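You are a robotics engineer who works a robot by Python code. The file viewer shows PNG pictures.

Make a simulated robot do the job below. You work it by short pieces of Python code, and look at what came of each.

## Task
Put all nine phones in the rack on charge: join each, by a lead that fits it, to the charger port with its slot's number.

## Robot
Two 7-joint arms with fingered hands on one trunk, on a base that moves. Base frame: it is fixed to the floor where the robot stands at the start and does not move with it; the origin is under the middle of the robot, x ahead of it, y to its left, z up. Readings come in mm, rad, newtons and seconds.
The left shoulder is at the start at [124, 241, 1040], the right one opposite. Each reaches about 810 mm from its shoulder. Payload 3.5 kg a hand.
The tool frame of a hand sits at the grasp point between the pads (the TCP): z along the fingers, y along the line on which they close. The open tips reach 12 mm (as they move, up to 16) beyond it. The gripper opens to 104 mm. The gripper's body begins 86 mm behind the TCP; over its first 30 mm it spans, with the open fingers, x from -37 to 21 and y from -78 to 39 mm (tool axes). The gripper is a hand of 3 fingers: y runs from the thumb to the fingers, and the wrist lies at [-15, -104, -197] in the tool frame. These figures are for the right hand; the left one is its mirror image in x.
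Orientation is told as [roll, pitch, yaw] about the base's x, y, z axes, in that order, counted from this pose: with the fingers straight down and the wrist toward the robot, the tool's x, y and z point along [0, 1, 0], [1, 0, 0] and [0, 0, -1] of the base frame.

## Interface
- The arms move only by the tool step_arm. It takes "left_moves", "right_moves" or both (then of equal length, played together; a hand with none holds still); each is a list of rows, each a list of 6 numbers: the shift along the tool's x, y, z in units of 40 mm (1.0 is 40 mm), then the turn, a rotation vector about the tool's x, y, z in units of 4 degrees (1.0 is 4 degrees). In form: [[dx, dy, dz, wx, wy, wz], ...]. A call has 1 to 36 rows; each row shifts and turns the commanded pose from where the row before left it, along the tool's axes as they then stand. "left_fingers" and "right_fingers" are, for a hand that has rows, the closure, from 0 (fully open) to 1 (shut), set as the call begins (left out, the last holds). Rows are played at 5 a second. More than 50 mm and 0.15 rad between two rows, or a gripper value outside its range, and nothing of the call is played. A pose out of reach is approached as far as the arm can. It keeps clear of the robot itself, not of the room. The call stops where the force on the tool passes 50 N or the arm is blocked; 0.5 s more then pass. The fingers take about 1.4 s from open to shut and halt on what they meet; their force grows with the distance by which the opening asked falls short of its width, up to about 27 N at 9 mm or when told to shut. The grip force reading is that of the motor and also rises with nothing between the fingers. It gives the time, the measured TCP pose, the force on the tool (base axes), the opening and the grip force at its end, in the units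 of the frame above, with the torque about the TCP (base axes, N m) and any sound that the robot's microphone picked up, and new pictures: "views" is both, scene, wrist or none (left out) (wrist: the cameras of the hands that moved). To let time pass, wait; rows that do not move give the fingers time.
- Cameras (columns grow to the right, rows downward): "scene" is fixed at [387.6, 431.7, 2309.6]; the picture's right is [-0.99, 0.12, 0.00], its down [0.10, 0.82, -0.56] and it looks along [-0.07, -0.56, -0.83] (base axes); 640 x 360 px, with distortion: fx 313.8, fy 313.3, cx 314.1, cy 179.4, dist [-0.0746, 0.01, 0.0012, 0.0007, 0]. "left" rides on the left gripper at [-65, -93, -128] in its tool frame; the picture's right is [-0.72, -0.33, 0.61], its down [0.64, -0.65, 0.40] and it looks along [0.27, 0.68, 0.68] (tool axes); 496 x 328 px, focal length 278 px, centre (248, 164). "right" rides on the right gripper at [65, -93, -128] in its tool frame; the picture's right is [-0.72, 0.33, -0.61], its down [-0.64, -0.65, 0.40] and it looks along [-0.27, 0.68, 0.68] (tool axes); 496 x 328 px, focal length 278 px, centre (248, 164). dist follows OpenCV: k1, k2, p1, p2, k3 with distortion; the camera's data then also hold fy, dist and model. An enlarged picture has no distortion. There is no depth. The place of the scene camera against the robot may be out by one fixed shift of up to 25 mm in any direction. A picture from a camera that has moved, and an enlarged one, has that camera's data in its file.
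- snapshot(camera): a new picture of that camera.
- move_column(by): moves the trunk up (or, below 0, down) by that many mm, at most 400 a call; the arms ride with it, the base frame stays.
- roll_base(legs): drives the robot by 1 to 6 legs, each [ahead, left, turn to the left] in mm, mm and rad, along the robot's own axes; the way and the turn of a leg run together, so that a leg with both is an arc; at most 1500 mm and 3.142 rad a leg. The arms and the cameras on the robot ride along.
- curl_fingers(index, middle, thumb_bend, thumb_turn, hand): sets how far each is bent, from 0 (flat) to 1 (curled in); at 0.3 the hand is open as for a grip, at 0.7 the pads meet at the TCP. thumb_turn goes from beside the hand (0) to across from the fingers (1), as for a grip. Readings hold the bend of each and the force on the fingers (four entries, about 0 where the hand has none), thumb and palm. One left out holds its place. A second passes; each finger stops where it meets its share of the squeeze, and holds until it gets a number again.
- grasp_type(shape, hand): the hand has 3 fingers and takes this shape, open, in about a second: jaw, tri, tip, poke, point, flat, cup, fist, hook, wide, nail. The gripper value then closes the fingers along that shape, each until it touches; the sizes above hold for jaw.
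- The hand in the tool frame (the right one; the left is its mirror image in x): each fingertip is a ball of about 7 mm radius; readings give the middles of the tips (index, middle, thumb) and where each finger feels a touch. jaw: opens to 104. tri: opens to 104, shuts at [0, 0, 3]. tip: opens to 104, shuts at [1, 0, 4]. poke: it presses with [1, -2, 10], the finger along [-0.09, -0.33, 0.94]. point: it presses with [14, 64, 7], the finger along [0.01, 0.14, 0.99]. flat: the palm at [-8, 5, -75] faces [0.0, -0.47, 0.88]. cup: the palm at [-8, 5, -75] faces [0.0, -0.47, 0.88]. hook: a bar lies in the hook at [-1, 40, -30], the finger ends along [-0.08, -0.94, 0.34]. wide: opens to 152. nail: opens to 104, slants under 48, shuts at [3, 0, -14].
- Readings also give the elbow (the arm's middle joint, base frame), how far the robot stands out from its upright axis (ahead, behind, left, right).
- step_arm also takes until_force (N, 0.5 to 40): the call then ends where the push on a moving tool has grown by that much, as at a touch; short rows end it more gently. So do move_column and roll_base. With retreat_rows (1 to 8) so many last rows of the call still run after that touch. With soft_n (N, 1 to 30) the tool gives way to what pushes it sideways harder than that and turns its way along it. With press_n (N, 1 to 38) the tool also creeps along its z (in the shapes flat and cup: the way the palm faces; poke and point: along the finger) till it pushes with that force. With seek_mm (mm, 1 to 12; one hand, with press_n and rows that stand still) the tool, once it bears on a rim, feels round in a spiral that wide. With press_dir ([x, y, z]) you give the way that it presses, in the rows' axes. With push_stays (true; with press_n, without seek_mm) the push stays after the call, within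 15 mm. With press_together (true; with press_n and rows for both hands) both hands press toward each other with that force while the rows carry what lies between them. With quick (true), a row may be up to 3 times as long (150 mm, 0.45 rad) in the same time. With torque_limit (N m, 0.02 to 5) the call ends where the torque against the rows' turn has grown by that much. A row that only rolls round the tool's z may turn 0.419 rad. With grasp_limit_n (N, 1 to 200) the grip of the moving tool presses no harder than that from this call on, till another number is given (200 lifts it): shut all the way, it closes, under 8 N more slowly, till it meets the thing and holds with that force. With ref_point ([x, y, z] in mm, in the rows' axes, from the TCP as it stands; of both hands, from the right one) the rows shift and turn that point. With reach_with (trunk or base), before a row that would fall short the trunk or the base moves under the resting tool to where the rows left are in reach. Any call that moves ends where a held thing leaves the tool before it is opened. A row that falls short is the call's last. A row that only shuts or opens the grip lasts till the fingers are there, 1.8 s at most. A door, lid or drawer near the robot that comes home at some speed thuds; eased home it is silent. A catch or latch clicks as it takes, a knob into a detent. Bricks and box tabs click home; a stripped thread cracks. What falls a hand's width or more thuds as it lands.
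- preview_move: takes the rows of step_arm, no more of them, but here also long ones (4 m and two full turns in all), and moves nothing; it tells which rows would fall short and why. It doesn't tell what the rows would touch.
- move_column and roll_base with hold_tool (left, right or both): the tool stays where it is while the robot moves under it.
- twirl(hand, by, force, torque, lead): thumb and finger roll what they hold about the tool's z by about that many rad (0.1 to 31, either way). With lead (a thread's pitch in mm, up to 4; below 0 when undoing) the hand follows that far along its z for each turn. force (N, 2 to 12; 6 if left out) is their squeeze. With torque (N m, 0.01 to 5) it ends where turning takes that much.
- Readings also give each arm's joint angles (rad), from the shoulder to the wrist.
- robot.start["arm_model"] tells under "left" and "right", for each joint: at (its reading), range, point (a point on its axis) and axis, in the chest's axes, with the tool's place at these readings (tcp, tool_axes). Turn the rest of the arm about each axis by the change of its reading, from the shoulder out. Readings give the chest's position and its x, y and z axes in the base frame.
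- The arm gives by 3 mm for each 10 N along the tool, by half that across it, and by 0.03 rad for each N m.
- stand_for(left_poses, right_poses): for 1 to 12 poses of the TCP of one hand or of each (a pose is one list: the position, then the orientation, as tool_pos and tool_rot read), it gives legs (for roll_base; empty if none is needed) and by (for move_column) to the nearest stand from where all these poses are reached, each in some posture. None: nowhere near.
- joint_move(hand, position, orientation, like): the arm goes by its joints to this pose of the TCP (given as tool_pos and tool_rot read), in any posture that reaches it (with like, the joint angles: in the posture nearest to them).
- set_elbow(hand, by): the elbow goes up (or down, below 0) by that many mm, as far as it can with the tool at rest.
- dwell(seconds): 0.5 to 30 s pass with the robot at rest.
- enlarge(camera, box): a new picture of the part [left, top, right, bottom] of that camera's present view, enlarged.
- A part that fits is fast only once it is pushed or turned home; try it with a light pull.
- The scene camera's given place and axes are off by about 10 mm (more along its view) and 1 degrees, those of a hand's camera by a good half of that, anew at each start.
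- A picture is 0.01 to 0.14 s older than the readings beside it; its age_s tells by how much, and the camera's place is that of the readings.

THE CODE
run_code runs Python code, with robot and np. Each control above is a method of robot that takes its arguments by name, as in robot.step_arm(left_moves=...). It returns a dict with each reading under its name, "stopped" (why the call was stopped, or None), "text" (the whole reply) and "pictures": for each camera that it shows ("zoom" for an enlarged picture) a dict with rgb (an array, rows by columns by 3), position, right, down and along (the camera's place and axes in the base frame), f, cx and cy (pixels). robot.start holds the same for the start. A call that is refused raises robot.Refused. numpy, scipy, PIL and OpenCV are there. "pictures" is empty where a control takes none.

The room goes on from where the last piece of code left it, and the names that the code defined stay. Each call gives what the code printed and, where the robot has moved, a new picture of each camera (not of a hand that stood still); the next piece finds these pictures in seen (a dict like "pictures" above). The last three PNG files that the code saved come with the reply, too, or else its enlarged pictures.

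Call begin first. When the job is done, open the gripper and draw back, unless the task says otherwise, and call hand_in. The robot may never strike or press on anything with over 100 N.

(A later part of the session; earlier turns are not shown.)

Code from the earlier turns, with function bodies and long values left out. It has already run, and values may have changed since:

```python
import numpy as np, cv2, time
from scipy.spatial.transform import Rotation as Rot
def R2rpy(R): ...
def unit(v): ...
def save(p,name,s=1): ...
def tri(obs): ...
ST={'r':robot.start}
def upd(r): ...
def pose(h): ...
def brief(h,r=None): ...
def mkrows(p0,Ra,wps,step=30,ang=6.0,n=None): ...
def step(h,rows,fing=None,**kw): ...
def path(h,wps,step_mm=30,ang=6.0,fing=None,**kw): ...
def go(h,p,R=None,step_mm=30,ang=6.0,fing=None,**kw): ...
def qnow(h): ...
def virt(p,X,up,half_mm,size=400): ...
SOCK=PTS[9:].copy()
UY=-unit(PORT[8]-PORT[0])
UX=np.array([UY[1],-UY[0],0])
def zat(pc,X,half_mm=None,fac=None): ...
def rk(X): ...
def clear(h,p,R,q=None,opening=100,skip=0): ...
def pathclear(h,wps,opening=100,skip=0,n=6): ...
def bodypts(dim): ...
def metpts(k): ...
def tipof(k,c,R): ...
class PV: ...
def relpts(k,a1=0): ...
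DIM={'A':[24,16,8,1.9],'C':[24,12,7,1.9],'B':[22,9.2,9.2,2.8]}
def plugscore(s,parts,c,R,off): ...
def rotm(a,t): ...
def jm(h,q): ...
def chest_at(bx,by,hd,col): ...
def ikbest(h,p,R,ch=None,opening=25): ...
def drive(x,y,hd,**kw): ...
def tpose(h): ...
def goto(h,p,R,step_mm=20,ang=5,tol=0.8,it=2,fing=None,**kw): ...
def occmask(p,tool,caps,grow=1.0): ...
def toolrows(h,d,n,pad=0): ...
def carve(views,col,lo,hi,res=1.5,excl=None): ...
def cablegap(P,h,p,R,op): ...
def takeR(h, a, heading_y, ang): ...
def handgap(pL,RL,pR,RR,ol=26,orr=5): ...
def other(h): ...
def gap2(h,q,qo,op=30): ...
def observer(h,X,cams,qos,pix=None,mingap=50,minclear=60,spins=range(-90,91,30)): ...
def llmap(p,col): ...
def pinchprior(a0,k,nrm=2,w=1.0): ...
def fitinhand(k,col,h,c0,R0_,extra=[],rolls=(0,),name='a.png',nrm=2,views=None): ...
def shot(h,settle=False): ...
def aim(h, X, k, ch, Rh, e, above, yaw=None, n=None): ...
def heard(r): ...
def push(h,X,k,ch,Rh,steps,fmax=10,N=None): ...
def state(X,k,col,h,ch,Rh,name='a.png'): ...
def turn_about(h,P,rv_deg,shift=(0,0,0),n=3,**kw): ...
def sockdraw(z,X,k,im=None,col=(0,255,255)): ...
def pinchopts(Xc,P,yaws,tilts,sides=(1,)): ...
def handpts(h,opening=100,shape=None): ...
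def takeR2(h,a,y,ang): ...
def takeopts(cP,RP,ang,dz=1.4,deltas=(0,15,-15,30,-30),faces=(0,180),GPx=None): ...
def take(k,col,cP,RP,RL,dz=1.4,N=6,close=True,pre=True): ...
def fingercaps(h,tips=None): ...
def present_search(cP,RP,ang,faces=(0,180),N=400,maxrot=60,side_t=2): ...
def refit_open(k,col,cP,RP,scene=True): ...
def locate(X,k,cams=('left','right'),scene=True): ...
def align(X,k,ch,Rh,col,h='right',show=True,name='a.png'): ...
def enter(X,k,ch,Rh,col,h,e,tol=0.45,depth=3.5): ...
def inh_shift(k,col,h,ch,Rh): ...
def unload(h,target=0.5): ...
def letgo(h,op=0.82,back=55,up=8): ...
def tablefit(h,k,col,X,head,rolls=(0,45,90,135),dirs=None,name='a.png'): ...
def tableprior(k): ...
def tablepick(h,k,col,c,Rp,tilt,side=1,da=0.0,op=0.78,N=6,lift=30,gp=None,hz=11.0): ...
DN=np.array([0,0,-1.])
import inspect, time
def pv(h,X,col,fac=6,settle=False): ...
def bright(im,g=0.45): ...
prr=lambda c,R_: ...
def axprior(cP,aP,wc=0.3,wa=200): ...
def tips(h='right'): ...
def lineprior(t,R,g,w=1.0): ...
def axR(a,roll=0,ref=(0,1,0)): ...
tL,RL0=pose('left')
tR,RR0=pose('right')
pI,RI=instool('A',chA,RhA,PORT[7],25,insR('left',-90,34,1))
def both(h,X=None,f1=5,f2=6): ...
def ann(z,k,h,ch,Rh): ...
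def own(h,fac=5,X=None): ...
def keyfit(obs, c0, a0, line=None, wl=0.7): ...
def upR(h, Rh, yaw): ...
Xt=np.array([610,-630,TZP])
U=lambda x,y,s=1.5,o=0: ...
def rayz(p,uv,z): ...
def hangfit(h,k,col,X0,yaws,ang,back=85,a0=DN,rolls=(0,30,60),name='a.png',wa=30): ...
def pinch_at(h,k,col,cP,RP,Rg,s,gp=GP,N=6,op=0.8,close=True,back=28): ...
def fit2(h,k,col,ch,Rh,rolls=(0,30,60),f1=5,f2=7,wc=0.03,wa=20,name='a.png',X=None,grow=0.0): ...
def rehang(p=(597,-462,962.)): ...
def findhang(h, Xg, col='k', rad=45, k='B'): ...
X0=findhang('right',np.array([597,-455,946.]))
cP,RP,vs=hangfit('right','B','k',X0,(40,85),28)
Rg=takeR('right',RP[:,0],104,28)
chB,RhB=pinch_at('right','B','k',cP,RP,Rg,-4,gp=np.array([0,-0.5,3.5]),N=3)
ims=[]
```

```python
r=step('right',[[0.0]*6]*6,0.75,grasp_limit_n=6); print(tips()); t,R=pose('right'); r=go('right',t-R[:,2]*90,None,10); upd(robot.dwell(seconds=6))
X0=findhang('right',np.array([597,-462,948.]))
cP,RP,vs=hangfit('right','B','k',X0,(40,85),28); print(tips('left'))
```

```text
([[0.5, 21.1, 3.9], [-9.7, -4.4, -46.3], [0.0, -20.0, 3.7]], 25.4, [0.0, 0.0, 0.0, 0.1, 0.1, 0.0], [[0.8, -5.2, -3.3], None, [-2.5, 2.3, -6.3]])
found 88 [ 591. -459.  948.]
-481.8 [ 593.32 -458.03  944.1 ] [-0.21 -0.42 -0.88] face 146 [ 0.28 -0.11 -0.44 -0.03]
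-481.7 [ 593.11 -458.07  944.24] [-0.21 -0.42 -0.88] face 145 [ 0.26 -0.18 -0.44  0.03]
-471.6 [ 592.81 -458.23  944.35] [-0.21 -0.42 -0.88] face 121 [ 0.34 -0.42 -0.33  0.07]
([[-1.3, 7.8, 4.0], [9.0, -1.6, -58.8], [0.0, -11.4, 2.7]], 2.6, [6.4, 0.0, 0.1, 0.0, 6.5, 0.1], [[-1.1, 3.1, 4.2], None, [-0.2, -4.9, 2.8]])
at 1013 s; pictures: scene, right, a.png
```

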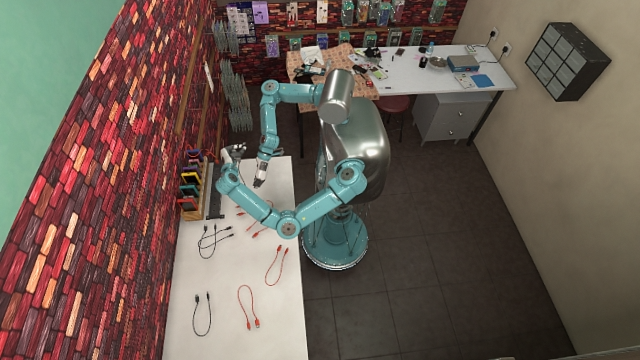

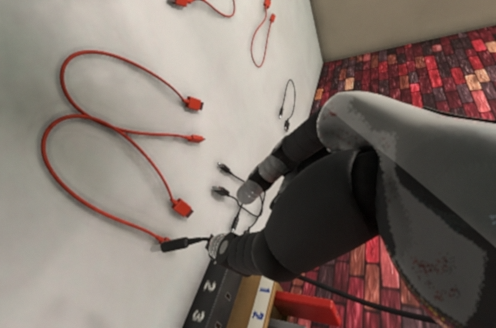

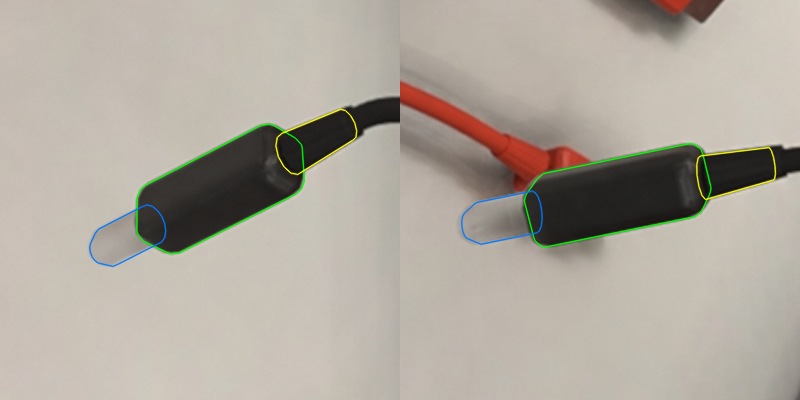

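```python
def cordline(cP,aP,top,L=20.25,n=40):
    p0=cP-aP*L; p1=p0-aP*6; d=unit(np.array([0,0,1.])*2+unit(top-p1)); return np.vstack([np.linspace(p0,p1,4),p1+np.linspace(2,200,n)[:,None]*d])
def pinchposes(h,cP,RP,s,angs=(15,25,35),gp=np.array([0,-0.5,3.5]),faces=(0,90,180,270)):
    P=cordline(cP,RP[:,0],pose(other(h))[0]); out=[]
    for f in faces:
        for ang in angs:
            Rg=takeR2(h,RP[:,0],RP@rotm([1,0,0],np.radians(f))[:,2],ang); pg=cP+RP[:,0]*s-Rg@gp
            wps=[(pg-Rg[:,2]*70,Rg),(pg,Rg)]; e,cl,q=pathclear(h,wps,20)
            if e>3: continue
            print(len(out),'face',f,'ang',ang,'rpy',np.round(np.degrees(R2rpy(Rg))),'cl',round(cl),'jm',round(jm(h,q),2),'cord',[round(float(cablegap(P[3:],h,pg-Rg[:,2]*d,Rg,20)),1) for d in (0,20,45)],'gap',round(gap2(h,q,qnow(other(h)))),q); out.append(Rg)
    return out
opts=pinchposes('right',cP,RP,-4)
```

```text
0 face 180 ang 35 rpy [ -7.   4. 146.] cl 79 jm 0.32 cord [-10.2, -8.2, -5.6] gap 61 [ 1.45 -0.09 -1.74  0.62  2.17 -1.41 -2.  ]
1 face 270 ang 15 rpy [-19.  28.  54.] cl 72 jm 0.34 cord [-2.7, 6.8, 4.7] gap 31 [ 1.48 -0.07 -1.76  1.18  1.16 -1.27  0.23]
2 face 270 ang 25 rpy [-29.  28.  54.] cl 72 jm 0.32 cord [6.6, 8.8, 12.0] gap 49 [ 1.46 -0.09 -1.78  1.26  0.98 -1.34  0.27]
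3 face 270 ang 35 rpy [-39.  28.  54.] cl 72 jm 0.3 cord [8.9, 11.1, 19.0] gap 74 [ 1.43 -0.11 -1.8   1.33  0.8  -1.41  0.28]
at 1013 s; pictures: none, as the robot has not moved
```

```python
Rg=opts[2]
chB,RhB=pinch_at('right','B','k',cP,RP,Rg,-4.5,gp=np.array([0,-0.5,3.5]),N=3)
print(chB,RhB[:,0])
```

```text
tool err [ 0.23 -0.51 -0.11] image off [ 1.18 -0.66] total [-0.2   0.31 -1.1 ]
([[0.7, 8.9, 4.6], [-8.8, -3.6, -52.4], [-0.2, -9.4, 2.9]], 1.4, [4.4, 0.0, 0.1, 0.0, 4.3, 0.0], [[0.8, 3.8, 3.6], None, [0.3, -5.1, 3.9]])
([[0.7, 8.9, 4.6], [-8.8, -3.6, -52.4], [-0.2, -9.4, 2.9]], 1.4, [4.3, 0.0, 0.0, 0.1, 4.3, 0.1], [[1.3, 4.1, 3.7], None, [0.3, -5.4, 4.5]])
[ 1.67 -0.19  6.49] [0.42 0.   0.91]
at 1022 s; pictures: scene, right, a.png
```

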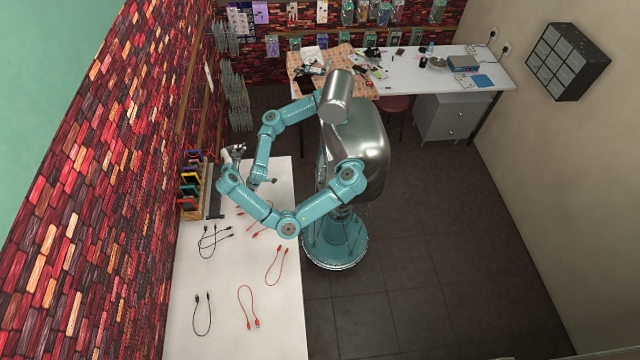

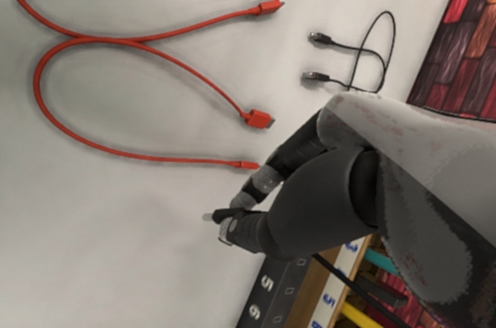

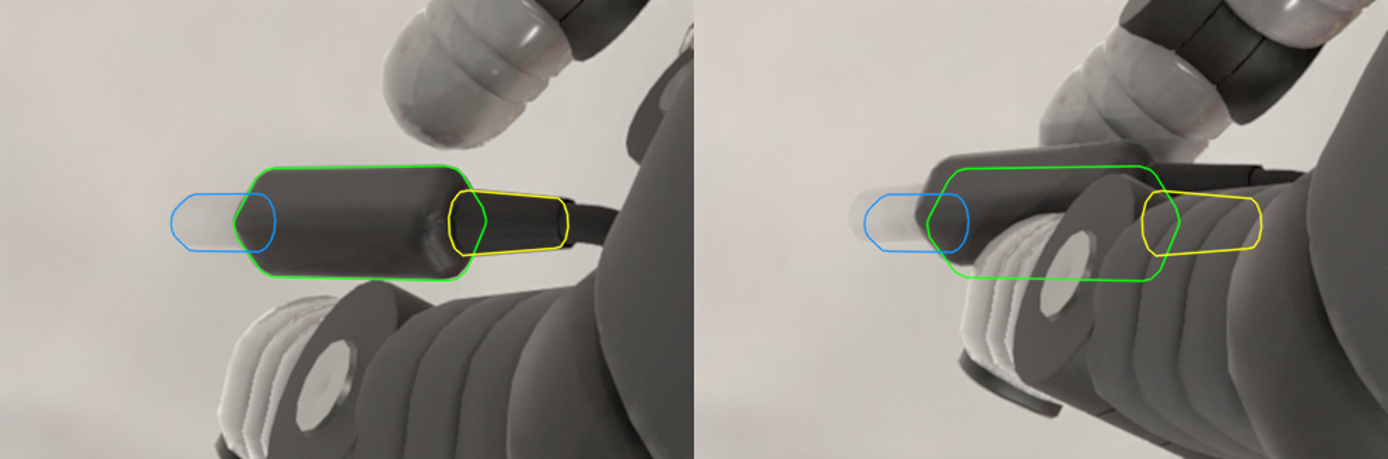

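```python
r=path('right',[(np.array([590,-560,1030.]),RR0),(np.array([590,-640,1060.]),RR0)],14,grasp_limit_n=5); print(tips())
r=path('left',[(np.array([600,-480,1200.]),RL0),(np.array([620,-480,1080.]),RI)],14,ang=5)
Rt=upR('right',RhB,15); pt=Xt+[0,0,25]-Rt@tipof('B',chB,RhB)
r=path('right',[(np.array([590,-660,1020.]),Rt),(pt,Rt)],12,ang=5); brief('right'); print(tips())
chB,RhB,im=fit2('right','B','k',chB+[1,0,0.5],RhB,rolls=(0,20,-20),wc=0.1,wa=100)
def pinchinfo(h,ch,Rh):
    f=np.array(ST['r'][h+'_fingertips']); g=(f[0]+f[2])/2; print('pinch centre in plug frame',(Rh.T@(g-ch)).round(1),'pinch line',(Rh.T@unit(f[0]-f[2])).round(2))
pinchinfo('right',chB,RhB)
```

```text
([[1.9, 9.0, 4.7], [-8.5, -3.5, -56.9], [-1.0, -8.9, 3.0]], 1.4, [6.1, 0.0, 0.0, 0.1, 5.9, 0.1], [[1.1, 3.8, 3.5], None, [-0.2, -5.7, 4.3]])
right t 1038.1 pos [ 607.3 -630.1  911.5] rpy [-24.9   0.2  15.4] F [-0.3 -0.8  0.7] w 0.0 gf 4.8 stop None
([[1.9, 9.0, 4.7], [-8.5, -3.5, -56.9], [-1.0, -9.3, 4.1]], 0.0, [6.2, 0.0, 0.0, 0.1, 6.1, 0.0], [[1.0, 3.6, 3.9], None, [-0.5, -4.6, 3.7]])
-279.6 in hand [ 3.29 -1.03  5.59] axis [ 0.46 -0.16  0.87] thick [-0.88  0.07  0.47] [0.1  0.18 0.13 0.12]
-278.8 in hand [ 3.52 -1.46  5.07] axis [ 0.45 -0.16  0.88] thick [-0.85  0.24  0.48] [0.14 0.11 0.25 0.45]
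-276.9 in hand [ 3.37 -1.29  5.28] axis [ 0.46 -0.16  0.87] thick [-0.88 -0.19  0.43] [0.14 0.11 0.23 0.2 ]
pinch centre in plug frame [-2.5  0.4  2. ] pinch line [-0.06  1.   -0.06]
at 1038 s; pictures: scene, right, left, a.png
```

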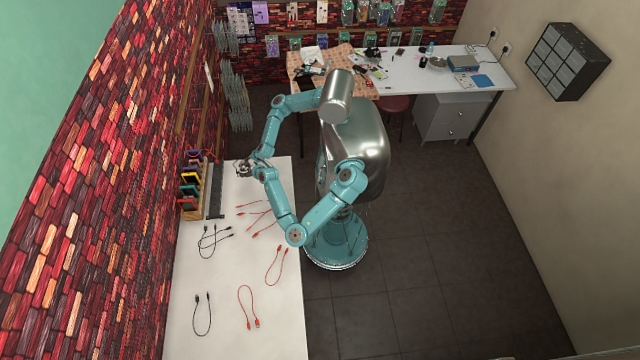

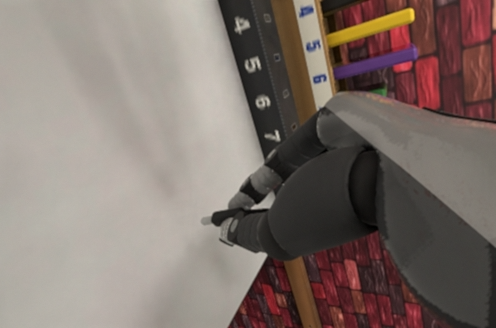

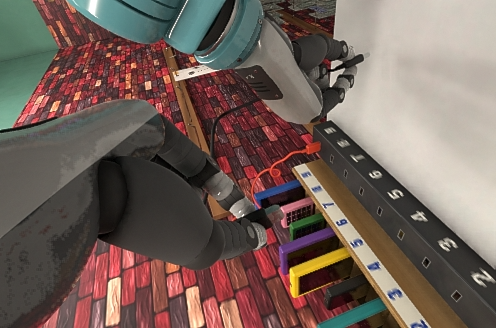

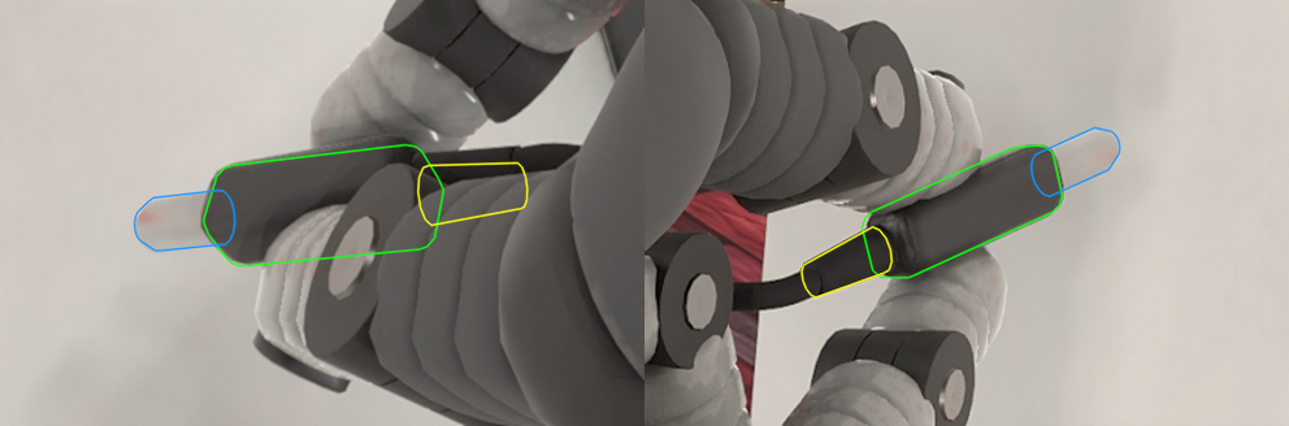

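```python
X=SOCK[7].copy(); print(X)
for yaw in (0,15,30,45):
    Rs=upR('right',RhB,yaw); ps=X-[0,0,9]-Rs@tipof('B',chB,RhB)
    row=[]
    for by,hd,col in [(-487,0,380),(-560,0,380),(-620,0,380),(-560,0.25,380),(-620,0.25,380),(-620,0.25,300),(-560,0.5,380),(-620,0.5,380)]:
        res=ikbest('right',ps,Rs,chest_at(102,by,hd,col)); row.append(None if res is None else (round(res[0],2),round(res[1][5],2)))
    print(yaw,'clear',round(clear('right',ps,Rs,None,5),1),np.round(np.degrees(R2rpy(Rs))),row)
```

```text
[ 880.76 -666.42  988.24]
0 clear 4.8 [-28.  -9.   0.] [None, None, None, None, None, (np.float64(0.36), np.float64(-1.23)), (np.float64(0.66), np.float64(-1.34)), (np.float64(0.65), np.float64(-1.36))]
15 clear 4.8 [-28.  -9.  15.] [None, None, None, (np.float64(0.66), np.float64(-1.0)), (np.float64(0.31), np.float64(-0.88)), (np.float64(0.62), np.float64(-1.24)), (np.float64(0.78), np.float64(-1.23)), (np.float64(0.76), np.float64(-1.25))]
30 clear 4.8 [-28.  -9.  30.] [None, None, None, (np.float64(0.8), np.float64(-0.87)), (np.float64(0.63), np.float64(-0.85)), (np.float64(0.75), np.float64(-1.11)), (np.float64(0.98), np.float64(-1.03)), (np.float64(0.93), np.float64(-1.08))]
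45 clear 4.8 [-28.  -9.  45.] [None, None, None, (np.float64(0.89), np.float64(-0.7)), (np.float64(0.74), np.float64(-0.7)), (np.float64(0.86), np.float64(-0.95)), (np.float64(1.18), np.float64(-0.8)), (np.float64(1.14), np.float64(-0.86))]
at 1038 s; pictures: none, as the robot has not moved
```

```python
Rs=upR('right',RhB,15); t,R=pose('right'); r=go('right',np.array([610,-640,1050.]),Rs,14); drive(102,-560,0.25); print(tips(),tips('left'))
Rs=upR('right',RhB,25); ps=X+[0,0,3]-Rs@tipof('B',chB,RhB)
wps=[(ps+[-150,0,70],Rs),(ps+[0,0,70],Rs),(ps,Rs)]; e,cl,qS=pathclear('right',wps,5); print(e,cl,qS)
cams=[X+np.array([-L*np.cos(np.radians(az)),L*np.sin(np.radians(az)),L*np.tan(np.radians(el))]) for L in (240,300) for az in (-15,0,15) for el in (12,22)]
o=observer('left',X,cams,[qS],minclear=35,mingap=35,spins=range(-180,180,30))
for a in o[:14]: print(np.round(a[0],2),np.round(a[1]),a[2],np.round(np.degrees(R2rpy(a[3]))),rk(a[4])-rk(X),a[5],'dist',round(np.linalg.norm(a[2]-X)),'turn',round(np.degrees(Rot.from_matrix(a[3]@pose('left')[1].T).magnitude())))
```

```text
base [102.9, -556.3, 0.255] None
([[0.3, 9.5, 3.5], [-8.5, -3.5, -56.9], [-0.8, -9.1, 3.2]], 0.0, [6.4, 0.1, 0.0, 0.1, 6.6, 0.0], [[-0.7, 5.3, 4.1], None, [-0.6, -2.9, 3.9]]) ([[-0.4, 8.1, 4.9], [9.0, -1.6, -58.8], [0.5, -9.0, 2.6]], 1.8, [5.8, 0.0, 0.1, 0.1, 5.9, 0.1], [[-0.5, 3.7, 3.8], None, [-0.8, -5.2, 3.4]])
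0.009680126101262154 16.805585054737207 [ 1.38  0.46 -1.4   0.93  0.55 -0.88  0.49]
obs -0.01 41 [ 744.47 -533.35 1042.49] [ -9.99 -33.03   3.32] [ 590.99 -588.77 1109.45] 0
obs -0.02 60 [ 723.4  -546.81 1000.73] [-36.71 -18.85  26.73] [ 590.99 -588.77 1109.45] -30
obs -0.06 72 [ 702.66 -581.12  973.13] [-55.08   2.24  40.92] [ 590.99 -588.77 1109.45] -60
-0.01 41.0 [ 744.47 -533.35 1042.49] [-10. -33.   3.] [-291.37   71.43  121.21] 0 dist 198 turn 91
-0.02 60.0 [ 723.4  -546.81 1000.73] [-37. -19.  27.] [-291.37   71.43  121.21] -30 dist 198 turn 120
-0.06 72.0 [ 702.66 -581.12  973.13] [-55.   2.  41.] [-291.37   71.43  121.21] -60 dist 198 turn 149
-0.08 72.0 [ 682.84 -672.35  984.19] [-85.  52.  50.] [-291.37   71.43  121.21] -120 dist 198 turn 152
-0.08 40.0 [ 753.72 -535.84 1009.26] [-14. -42.   6.] [-291.37   71.43   63.77] 0 dist 183 turn 91
-0.1 72.0 [ 739.9  -551.27  965.22] [-44. -26.  30.] [-291.37   71.43   63.77] -30 dist 183 turn 120
-0.12 72.0 [ 687.82 -627.07  967.08] [-69.  26.  49.] [-291.37   71.43  121.21] -90 dist 198 turn 179
-0.13 39.0 [ 717.51 -583.55  977.54] [-37. -32.  39.] [-299.93   -6.42   63.77] -30 dist 183 turn 119
at 1043 s; pictures: scene, right, left
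```

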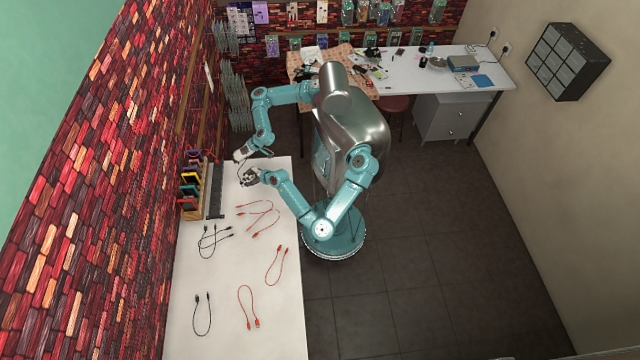

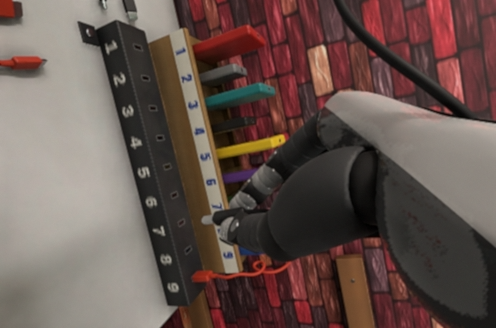

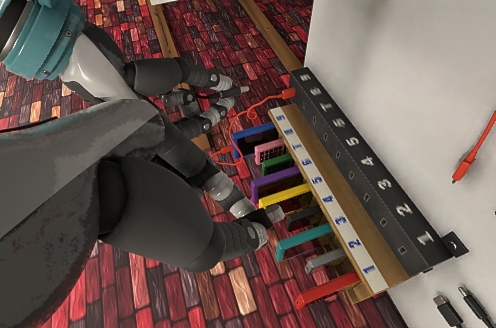

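```python
def camtool(h):
    pc=shot(h); t,R=pc['tool']; return dict(o=R.T@(pc['position']-t),right=R.T@pc['right'],down=R.T@pc['down'],along=R.T@pc['along'],f=pc['f'],cx=pc['cx'],cy=pc['cy'])
CT={h:camtool(h) for h in ('left','right')}
def pixof(h,p,R,X):
    c=CT[h]; d=R.T@(X-p)-c['o']; z=d@c['along']; return np.array([c['cx']+c['f']*(d@c['right'])/z,c['cy']+c['f']*(d@c['down'])/z]) if z>0 else np.array([-1e3,-1e3])
def visible(h,uv):
    u,v=uv if h=='left' else (496-uv[0],uv[1])
    return 25<v<300 and u<470 and (u>305 or (v<185 and u>150 and v<70+(u-150)*0.78 and u>150))
def sightgap(h,p,R,A,B,op=5):
    P=handpts(h,op); W=p+P[:,:3]@R.T; d=unit(B-A); L=np.linalg.norm(B-A); s=np.clip((W-A)@d,0,L-12); return (np.linalg.norm(W-A-s[:,None]*d,axis=1)-P[:,3]).min()
def obsnear(h,X,Rn,cams,qo,po,Ro,maxd=260,turn=(0,20,40),mingap=35,minclear=30,n=8,seed=0,nrot=40):
    rg=np.random.default_rng(seed); out=[]; o=other(h); camo=po+Ro@CT[o]['o']
    for cam in cams:
        if sightgap(o,po,Ro,cam,X+[0,0,4])<4: continue
        for i in range(nrot):
            tn=0 if i==0 else rg.uniform(5,max(turn)); R=rotm(unit(rg.normal(size=3)),np.radians(tn))@Rn; p=cam-R@CT[h]['o']
            if not visible(h,pixof(h,p,R,X)) or np.linalg.norm(p-X)>maxd: continue
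            g=handgap(p,R,po,Ro,10,5)[0] if h=='left' else handgap(po,Ro,p,R,5,10)[0]
            if g<mingap or clear(h,p,R,None,10)<minclear: continue
            sep=np.degrees(np.arccos(unit((cam-X)[:2])@unit((camo-X)[:2])))
            out.append((min(sep,75)/30-tn/60-np.linalg.norm(cam-X)/300+min(g,60)/100,p,R,cam,tn,sep,g))
    out.sort(key=lambda a:-a[0]); res=[]
    for a in out[:60]:
        e,cl,q=pathclear(h,[(a[1],a[2])],10,n=6)
        if e<2 and jm(h,q)>0.15:
            g2=gap2(h,q,qo)
            if g2>mingap:
                print(len(res),'score',round(a[0],2),a[1].round(),np.round(np.degrees(R2rpy(a[2]))),'cam',(rk(a[3])-rk(X)).round(),'turn',round(a[4]),'sep',round(a[5]),'gap',round(a[6]),round(g2),'cl',round(cl),'jm',round(jm(h,q),2),'pix',pixof(h,a[1],a[2],X).round(),'d',round(np.linalg.norm(a[1]-X))); res.append((a[1],a[2]))
        if len(res)>=n: break
    return res
ring=lambda X,Ls,azs,els:[X+np.array([-L*np.cos(np.radians(az)),L*np.sin(np.radians(az)),L*np.tan(np.radians(el))]) for L in Ls for az in azs for el in els]
print('own cam',rk(ps+Rs@CT['right']['o'])-rk(X))
t0=time.time(); oo=obsnear('left',X,pose('left')[1],ring(X,(260,320,380),(-10,5,20,70,85),(10,18,28,36)),qS,ps,Rs,turn=(50,)); print(time.time()-t0)
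```

```text
own cam [-147.26   57.9   101.66]
2.5506234169006348
at 1043 s; pictures: none, as the robot has not moved
```

```python
t0=time.time(); oo=obsnear('left',X,pose('left')[1],ring(X,(260,320),(55,65,75),(26,32)),qS,ps,Rs,turn=(100,),nrot=400,mingap=30,maxd=270); print(time.time()-t0)
print([round(sightgap('right',ps,Rs,c_,X+[0,0,4])) for c_ in ring(X,(300,),(-30,-10,5,20,40,55,65,75,85),(26,))])
```

```text
2.564812183380127
[7, 8, 9, -8, 12, 13, 13, 14, 15]
at 1043 s; pictures: none, as the robot has not moved
```

```python
from collections import Counter
def obsnear(h,X,Rn,cams,qo,po,Ro,maxd=260,turn=60,mingap=35,minclear=30,n=8,seed=0,nrot=14,wt=60,top=60):
    rg=np.random.default_rng(seed); out=[]; o=other(h); camo=po+Ro@CT[o]['o']; C=Counter(); c=CT[h]
    pixs=[(330,130),(400,150),(280,90),(400,60),(360,220)]
    for cam in cams:
        if sightgap(o,po,Ro,cam,X+[0,0,4])<4: C['sight']+=1; continue
        d=unit(X-cam)
        for uv in pixs:
            u=uv[0] if h=='left' else 496-uv[0]; dt=unit(c['along']+c['right']*(u-c['cx'])/c['f']+c['down']*(uv[1]-c['cy'])/c['f'])
            R0_=Rot.align_vectors([d],[Rn@dt])[0].as_matrix()@Rn
            for sp in np.arange(-90,91,15):
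                R=rotm(d,np.radians(sp))@R0_; tn=np.degrees(Rot.from_matrix(R@Rn.T).magnitude()); p=cam-R@c['o']
                if tn>turn: C['turn']+=1; continue
                if np.linalg.norm(p-X)>maxd: C['far']+=1; continue
                g=handgap(p,R,po,Ro,10,5)[0] if h=='left' else handgap(po,Ro,p,R,5,10)[0]
                if g<mingap: C['gap']+=1; continue
                if clear(h,p,R,None,10)<minclear: C['clear']+=1; continue
                sep=np.degrees(np.arccos(unit((cam-X)[:2])@unit((camo-X)[:2])))
                out.append((min(sep,70)/25-tn/wt-np.linalg.norm(cam-X)/300+min(g,60)/100,p,R,cam,tn,sep,g))
    out.sort(key=lambda a:-a[0]); res=[]
    for a in out[:top]:
        e,cl,q=pathclear(h,[(a[1],a[2])],10,n=6)
        if e>2 or jm(h,q)<0.15: C['reach']+=1; continue
        g2=gap2(h,q,qo)
        if g2<mingap: C['armgap']+=1; continue
        print(len(res),'score',round(a[0],2),a[1].round(),np.round(np.degrees(R2rpy(a[2]))),'cam',(rk(a[3])-rk(X)).round(),'turn',round(a[4]),'sep',round(a[5]),'gap',round(a[6]),round(g2),'cl',round(cl),'jm',round(jm(h,q),2),'pix',pixof(h,a[1],a[2],X).round(),'d',round(np.linalg.norm(a[1]-X))); res.append((a[1],a[2]))
        if len(res)>=n: break
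    print(len(out),dict(C)); return res
oo=obsnear('left',X,pose('left')[1],ring(X,(260,320,380),(-25,-10,50,65,75),(14,26,32)),qS,ps,Rs,turn=100,mingap=30,maxd=270)
```

```text
876 {'turn': 102, 'gap': 892, 'clear': 364, 'far': 691, 'reach': 60}
at 1043 s; pictures: none, as the robot has not moved
```

```python
print(qnow('left'),jm('left',qnow('left')))
t0=time.time()
oo=obsnear('left',X,pose('left')[1],ring(X,(260,320,380),(-25,-10,50,65,75),(14,26,32)),qS,ps,Rs,turn=100,mingap=30,maxd=270,top=500,n=10); print(time.time()-t0)
```

```text
[ 0.97  0.53 -1.07  2.03  0.58 -0.9  -0.64] 0.48526999999999987
0 score 0.29 [ 795. -453. 1082.] [ 58.  -5. -83.] cam [-250.  286.   95.] turn 6 sep 27 gap 79 79 cl 68 jm 0.48 pix [280.  90.] d 249
1 score 0.25 [ 833. -496. 1169.] [ 63. -14. -84.] cam [-211.  241.  156.] turn 15 sep 27 gap 76 67 cl 117 jm 0.26 pix [400.  60.] d 253
2 score 0.18 [ 819. -464. 1119.] [  90.   19. -105.] cam [-168.  341.   95.] turn 48 sep 42 gap 86 86 cl 88 jm 0.27 pix [280.  90.] d 249
3 score 0.14 [ 827. -490. 1126.] [ 70. -23. -86.] cam [-211.  241.   80.] turn 27 sep 27 gap 76 74 cl 90 jm 0.32 pix [400.  60.] d 230
4 score 0.12 [ 798. -444. 1063.] [ 46. -13. -78.] cam [-250.  286.   95.] turn 16 sep 27 gap 92 92 cl 54 jm 0.4 pix [280.  90.] d 249
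5 score 0.12 [ 788. -464. 1099.] [ 70.   3. -87.] cam [-250.  286.   95.] turn 16 sep 27 gap 66 66 cl 85 jm 0.53 pix [280.  90.] d 249
6 score 0.08 [ 779. -477. 1103.] [ 61. -13. -94.] cam [-250.  286.   95.] turn 18 sep 27 gap 68 63 cl 92 jm 0.5 pix [330. 130.] d 244
7 score 0.08 [ 840. -472. 1105.] [ 56. -31. -76.] cam [-211.  241.   80.] turn 31 sep 27 gap 96 96 cl 66 jm 0.17 pix [400.  60.] d 230
8 score 0.07 [ 817. -519. 1183.] [ 74.  -5. -92.] cam [-211.  241.  156.] turn 21 sep 27 gap 52 42 cl 133 jm 0.34 pix [400.  60.] d 253
9 score 0.03 [ 809. -510. 1141.] [ 82. -14. -94.] cam [-211.  241.   80.] turn 31 sep 27 gap 55 51 cl 112 jm 0.41 pix [400.  60.] d 230
876 {'turn': 102, 'gap': 892, 'clear': 364, 'far': 691, 'reach': 426}
20.063634395599365
at 1043 s; pictures: none, as the robot has not moved
```

```python
Rs=upR('right',RhB,42); ps=X+[0,0,3]-Rs@tipof('B',chB,RhB)
wps=[(ps+[-150,0,80],Rs),(ps+[0,0,70],Rs),(ps,Rs)]; e,cl,qS=pathclear('right',wps,5); print(e,cl,qS,rk(ps+Rs@CT['right']['o'])-rk(X))
oo=obsnear('left',X,pose('left')[1],ring(X,(290,330),(42,50),(20,26)),qS,ps,Rs,turn=50,mingap=40,maxd=255,top=100,n=4)
```

```text
0.006509156901184058 11.38587609961355 [ 1.37  0.57 -1.39  0.99  0.81 -0.66  0.1 ] [-157.75   12.32  101.66]
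0 score 0.95 [ 821. -503. 1107.] [ 66.   8. -88.] cam [-217.  248.  120.] turn 15 sep 44 gap 76 72 cl 79 jm 0.24 pix [280.  90.] d 211
1 score 0.87 [ 820. -502. 1130.] [ 62.  13. -88.] cam [-217.  248.  161.] turn 17 sep 44 gap 80 75 cl 102 jm 0.18 pix [280.  90.] d 226
2 score 0.85 [ 802. -529. 1119.] [ 67.   1. -98.] cam [-217.  248.  120.] turn 21 sep 44 gap 69 63 cl 96 jm 0.28 pix [330. 130.] d 205
3 score 0.85 [ 824. -486. 1150.] [ 67. -18. -85.] cam [-217.  248.  120.] turn 21 sep 44 gap 107 99 cl 115 jm 0.37 pix [400.  60.] d 249
148 {'turn': 264, 'clear': 12, 'gap': 82, 'far': 14, 'reach': 16}
at 1043 s; pictures: none, as the robot has not moved
```

```python
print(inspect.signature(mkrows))
def go2(pL,RL,pR,RR,step_mm=14,ang=4,**kw):
    tl,Rl=tpose('left'); tr,Rr_=tpose('right')
    n=int(np.ceil(max(np.linalg.norm(pL-tl)/step_mm,np.linalg.norm(pR-tr)/step_mm,np.degrees(Rot.from_matrix(Rl.T@RL).magnitude())/ang,np.degrees(Rot.from_matrix(Rr_.T@RR).magnitude())/ang,1))); n=min(n,36)
    r=upd(robot.step_arm(left_moves=mkrows(tl,Rl,[(pL,RL)],n=n),right_moves=mkrows(tr,Rr_,[(pR,RR)],n=n),**kw))
    if r['stopped']: print('stopped',r['stopped'])
    return r
pO,RO=oo[2]
print(pathclear('left',[(pO+[-100,10,10],RO),(pO,RO)],10)[:2],pathclear('right',[(ps+[-130,0,90],Rs),(ps+[0,0,80],Rs)],5)[:2])
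r=go2(pO+[-100,20,10],RO,ps+[-130,0,90],Rs); r=go2(pO,RO,ps+[0,0,85],Rs); r=goto('right',ps+[0,0,42],Rs,8,it=1); brief('right'); print(tips(),tips('left'))
pl=shot('left',True); pr=shot('right'); za=zat(pr,X+[0,0,25],fac=3); zb=zat(pl,X+[0,0,25],fac=4); t,R=pose('right')
save(np.hstack([sockdraw(z,X,'B',PV(z,'k').draw('B',t+R@chB,R@RhB,(0,0))) for z in (za,zb)]),'a.png',1.5)
```

```text
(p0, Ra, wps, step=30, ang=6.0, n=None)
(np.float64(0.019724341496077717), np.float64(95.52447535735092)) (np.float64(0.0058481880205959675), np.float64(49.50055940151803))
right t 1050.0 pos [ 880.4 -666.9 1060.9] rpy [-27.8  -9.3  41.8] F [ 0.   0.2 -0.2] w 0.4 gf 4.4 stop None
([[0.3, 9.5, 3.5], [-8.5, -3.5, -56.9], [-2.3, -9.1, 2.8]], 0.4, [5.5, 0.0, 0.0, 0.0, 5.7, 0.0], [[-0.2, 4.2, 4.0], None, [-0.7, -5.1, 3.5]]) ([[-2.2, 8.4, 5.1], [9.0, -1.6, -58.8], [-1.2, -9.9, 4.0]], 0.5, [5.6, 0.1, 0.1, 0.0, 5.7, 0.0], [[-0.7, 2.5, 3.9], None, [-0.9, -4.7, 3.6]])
at 1050 s; pictures: scene, right, left, a.png
```

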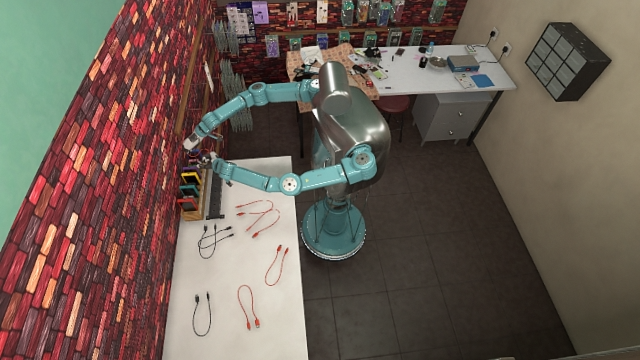

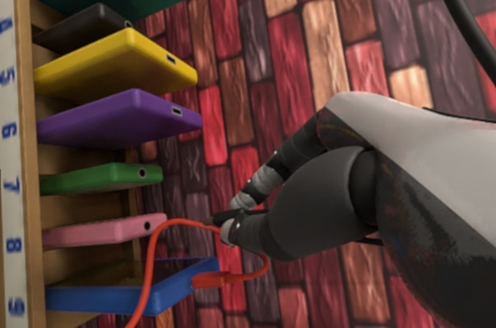

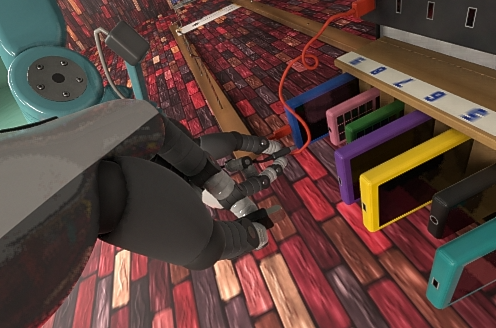

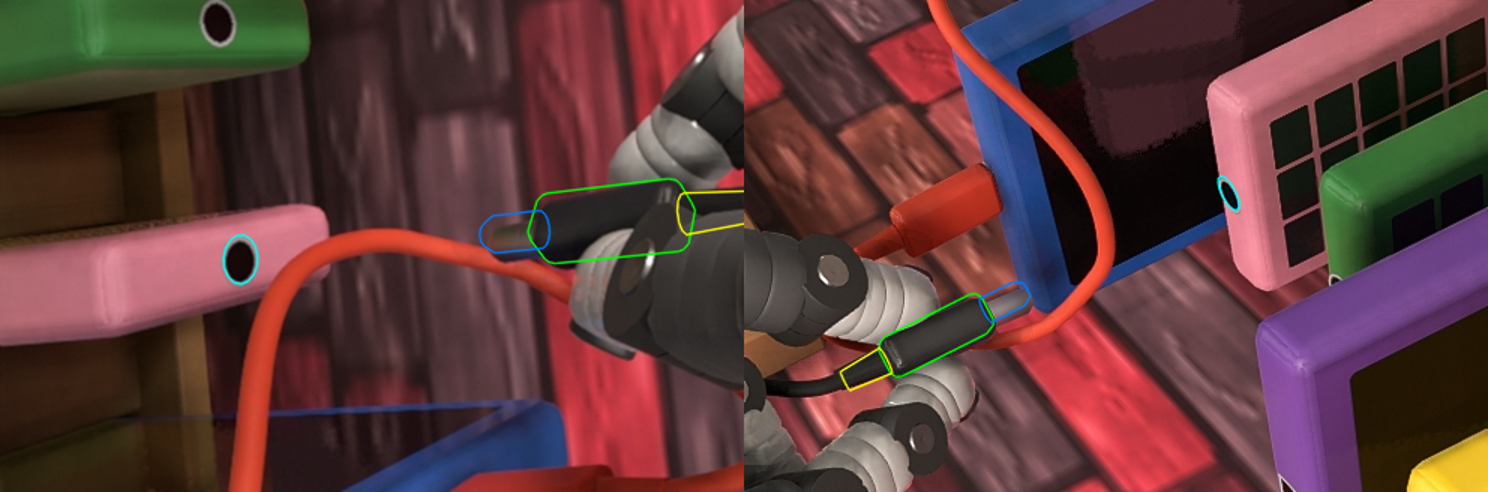

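```python
P=carve([za,zb],'r',X+[-60,-45,2],X+[40,30,90],1.0); Q=np.array([rk(p)-rk(X) for p in P]); print(len(Q))
for z0 in range(0,90,8):
    m=(Q[:,2]>=z0)&(Q[:,2]<z0+8)
    if m.sum():
        S=Q[m]; S=S[S[:,1]>-30]
        if len(S): print(z0,len(S),S.min(0).round(),S.max(0).round())
Pm=P[(Q[:,1]>-28)]
for dz in (42,30,20,10,0,-12): print(dz,round(float(cablegap(Pm,'right',ps+[0,0,dz],Rs,5)),1),round(float(cablegap(Pm,'right',ps+UY*8+[0,0,dz],Rs,5)),1))
print('axis gap',np.linalg.norm(Q[(Q[:,2]<45)][:,:2],axis=1).min())
```

```text
14532
8 7 [-23. -29.  14.] [-20. -26.  15.]
16 13 [-27. -26.  16.] [ -9. -10.  23.]
24 1353 [-47. -26.  24.] [30.  8. 31.]
32 1894 [-50. -25.  32.] [25. 23. 40.]
40 1107 [-60. -25.  41.] [35. 23. 48.]
48 1823 [-60. -29.  49.] [33. 19. 56.]
56 1638 [-59. -29.  57.] [-1.  6. 64.]
64 1456 [-59. -29.  65.] [11. 14. 72.]
72 1296 [-60. -30.  73.] [21. 23. 80.]
80 569 [-60. -29.  81.] [ 8. 26. 88.]
88 7 [-27.  16.  89.] [-11.  23.  89.]
42 -2.2 -6.0
30 -8.7 -7.5
20 -12.9 -11.2
10 -10.7 -16.6
0 -13.4 -15.9
-12 -10.4 -14.1
axis gap 0.0
at 1050 s; pictures: none, as the robot has not moved
```

```python
def curve3(pa,A,pb,B,n=8):
    dens=lambda A:np.vstack([np.linspace(a,b,n,endpoint=False) for a,b in zip(A[:-1],A[1:])]+[A[-1:]])
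    ray=lambda p,U:np.array([unit(p['along']+p['right']*(u-p['cx'])/p['f']+p['down']*(v-p['cy'])/p['f']) for u,v in U])
    A=dens(np.array(A,float)); B=dens(np.array(B,float)); ra=ray(pa,A); rb=ray(pb,B); b=pb['position']-pa['position']; out=[]
    for i,d in enumerate(ra):
        nn=np.cross(d,rb); nn/=np.linalg.norm(nn,axis=1)[:,None]; e=nn@b; j=np.abs(e).argmin()
        if abs(e[j])<1.0: out.append(tri([(pa,A[i]),(pb,B[j])])[0])
    return np.array(out)
Pc=curve3(za,np.array([(250,490),(255,390),(268,315),(300,265),(340,247),(385,240),(430,245),(480,256),(530,272),(570,290)])/1.5,zb,(np.array([(935,0),(960,40),(1005,82),(1050,125),(1088,180),(1106,240),(1095,280),(1065,313),(1030,335),(970,345)])-[744,0])/1.5)
print(np.array([rk(p)-rk(X) for p in Pc[::4]]).round())
for dz in (42,30,20,10,0,-12): print(dz,round(float(cablegap(Pc,'right',ps+[0,0,dz],Rs,5)),1))
```

```text
[[-41. -23.  36.]
 [-39. -18.  35.]
 [-36. -13.  33.]
 [-33.  -9.  32.]
 [-29.  -5.  30.]
 [-25.  -3.  29.]
 [-19.  -0.  28.]
 [-16.   1.  28.]
 [-10.   1.  28.]
 [ -6.   1.  28.]
 [ -2.   1.  29.]
 [  2.  -0.  30.]
 [  6.  -1.  31.]
 [  9.  -3.  33.]
 [ 12.  -4.  36.]
 [ 15.  -6.  38.]
 [ 17.  -8.  42.]
 [ 20. -10.  43.]
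 [ 20. -12.  47.]]
42 22.1
30 14.3
20 7.1
10 0.2
0 -1.3
-12 -3.1
at 1050 s; pictures: none, as the robot has not moved
```

```python
print([round(clear('right',ps+UY*15+[0,0,dz],Rs,None,5),1) for dz in (42,20,4)])
r=path('right',[(ps+UY*16+[0,0,40],Rs),(ps+UY*16+[0,0,5],Rs)],5,until_force=3); print(r['stopped'],r['right_wrist_force'])
r=goto('right',ps+[0,0,3],Rs,3,it=1,until_force=3); brief('right'); print(tips())
def view2(X,k,ch,Rh,h,name='a.png',up=8,sc=13,size=(620,520),col='k'):
    pr=shot(h); t,R=pr['tool']; M=X+[0,0,up]; zs=[zat(pr,M,fac=5.5),zat(shot(other(h)),M,fac=9)]; ims=[]; vs=[]
    for z in zs:
        v=virt(z,M,[0,0,1],size[1]/2/sc,size[1]); vs.append(v); im=PV(v,col).draw(k,t+R@ch,R@Rh,(0,0)); ims.append(sockdraw(v,X,k,bright(im,0.8)))
    if name: save(np.hstack(ims),name)
    print('tip by readings',np.round(rk(t+R@tipof(k,ch,Rh))-rk(X),2),'lean',np.round(np.degrees([-(R@Rh[:,0])@UX,-(R@Rh[:,0])@UY]),1)); return vs,ims
vv,ims=view2(X,'B',chB,RhB,'right',up=12)
```

```text
[np.float64(42.2), np.float64(31.8), np.float64(20.8)]
None [-0.1, 0.0, 0.1]
right t 1055.2 pos [ 880.4 -666.  1021.1] rpy [-27.4  -9.2  41.7] F [-0.8  0.3  0.4] w 1.1 gf 5.5 stop None
([[0.3, 9.5, 3.5], [-8.5, -3.5, -56.9], [-1.0, -9.4, 2.9]], 1.1, [6.5, 0.0, 0.0, 0.1, 6.6, 0.0], [[-0.4, 4.4, 4.0], None, [-0.8, -5.3, 3.7]])
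tip by readings [-1.4   0.72  6.12] lean [ 0.2 -0.1]
at 1055 s; pictures: scene, right, a.png
```

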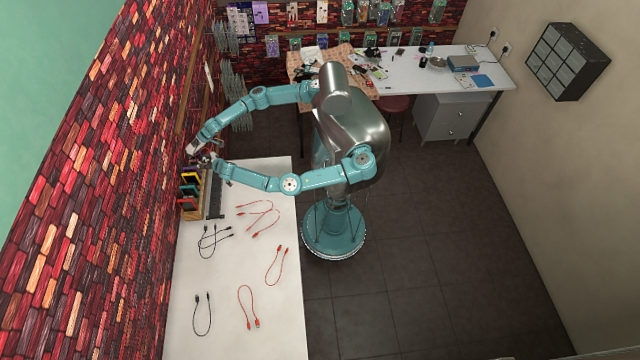

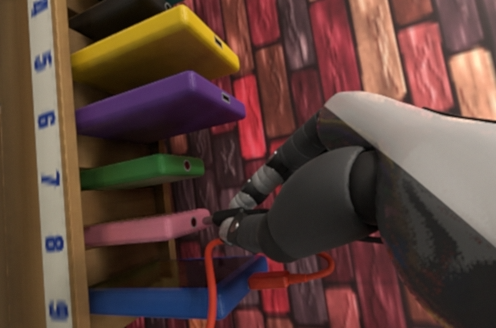

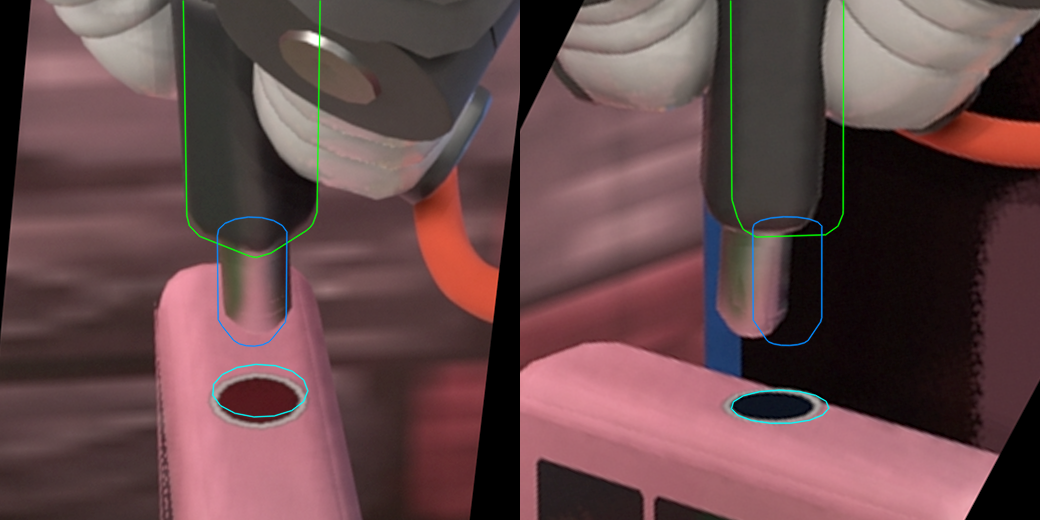

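```python
def offs(vv,tipA,sockA,tipB,sockB):
    T,e1=tri([(vv[0],tipA),(vv[1],tipB)]); S,e2=tri([(vv[0],sockA),(vv[1],sockB)]); e=S-T
    print('tip to socket (u,v,z)',np.round([e@UX,e@UY,e[2]],2),'socket vs map',np.round(rk(S)-rk(X),2),'res',np.round(e1,1),np.round(e2,1)); return e,T,S
e,T,S=offs(vv,(255,316),(259,401),(233,327),(254,407))
t,R=pose('right'); print('in-hand tip change',R.T@(T-(S-X)-t)-tipof('B',chB,RhB))
```

```text
tip to socket (u,v,z) [-2.25 -0.09 -6.31] socket vs map [ 0.17  0.14 -0.51] res [0.3 0.3] [0.5 0.5]
in-hand tip change [-2.15  1.74  1.14]
at 1055 s; pictures: none, as the robot has not moved
```

```python
d=R.T@(T-(S-X)-t)-tipof('B',chB,RhB); tn=tipof('B',chB,RhB)+d; cn=chB+0.45*d; a=unit(tn-cn); RhB=Rot.align_vectors([a],[RhB[:,0]])[0].as_matrix()@RhB; chB=tn-a*20.25; print(chB,a)
r,ang=aim('right',X,'B',chB,RhB,e,2.5); print(ang,tips()); vv,ims=view2(X,'B',chB,RhB,'right',up=10)
```

```text
[ 2.29 -0.24  6.03] [ 0.4  -0.12  0.91]
4.428785346767694 ([[0.3, 9.5, 3.5], [-8.5, -3.5, -56.9], [-1.0, -9.4, 2.9]], 1.1, [6.7, 0.1, 0.0, 0.1, 6.6, 0.1], [[0.3, 3.5, 3.8], None, [-0.8, -5.2, 4.1]])
tip by readings [ 0.05 -1.16  2.75] lean [-0.2 -0.1]
at 1056 s; pictures: scene, right, a.png
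```

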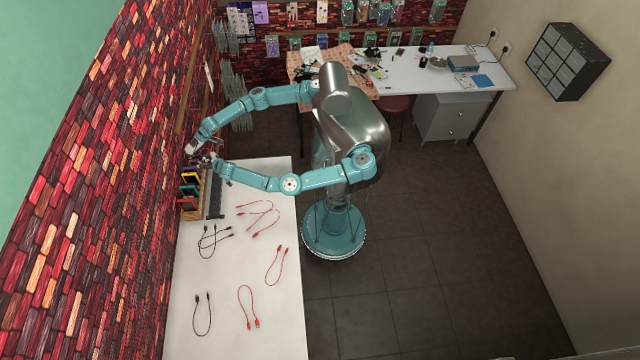

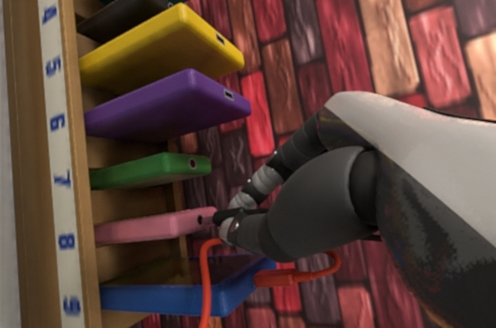

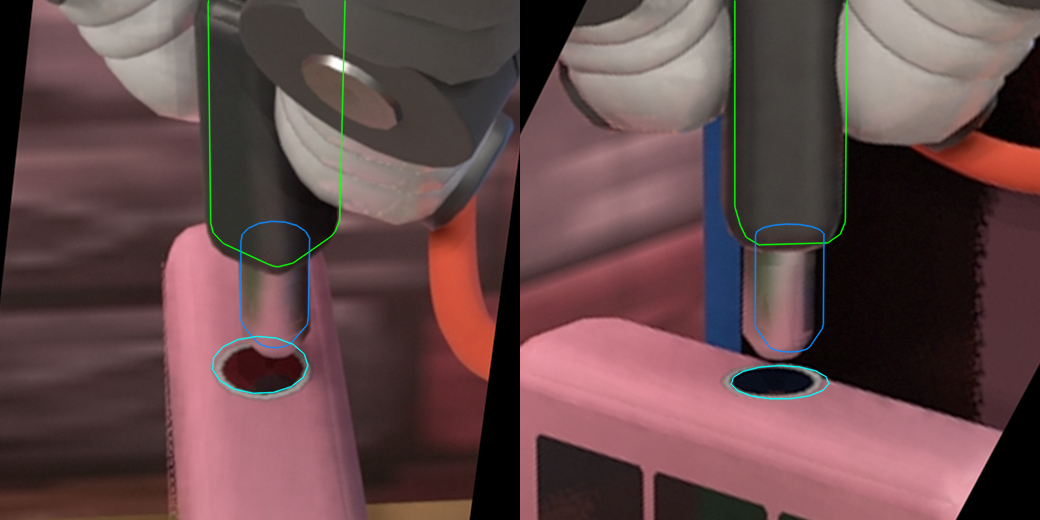

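```python
d=-0.27*UX+1.0*UY
r=step('right',toolrows('right',d*0.8+[0,0,-2],2,0)+toolrows('right',[0,0,-3.5],3,2)); print(r['right_wrist_force'],tips(),heard(r))
vv,ims=view2(X,'B',chB,RhB,'right',up=10)
```

```text
[-0.7, 0.3, 1.6] ([[0.3, 9.5, 3.5], [-8.5, -3.5, -56.9], [-1.0, -9.4, 2.9]], 1.0, [6.8, 0.1, 0.0, 0.0, 6.8, 0.1], [[0.8, 5.2, 3.5], None, [-1.0, -4.3, 3.0]]) []
tip by readings [ 1.13 -0.29 -2.07] lean [ 0.2 -0.2]
at 1058 s; pictures: scene, right, a.png
```

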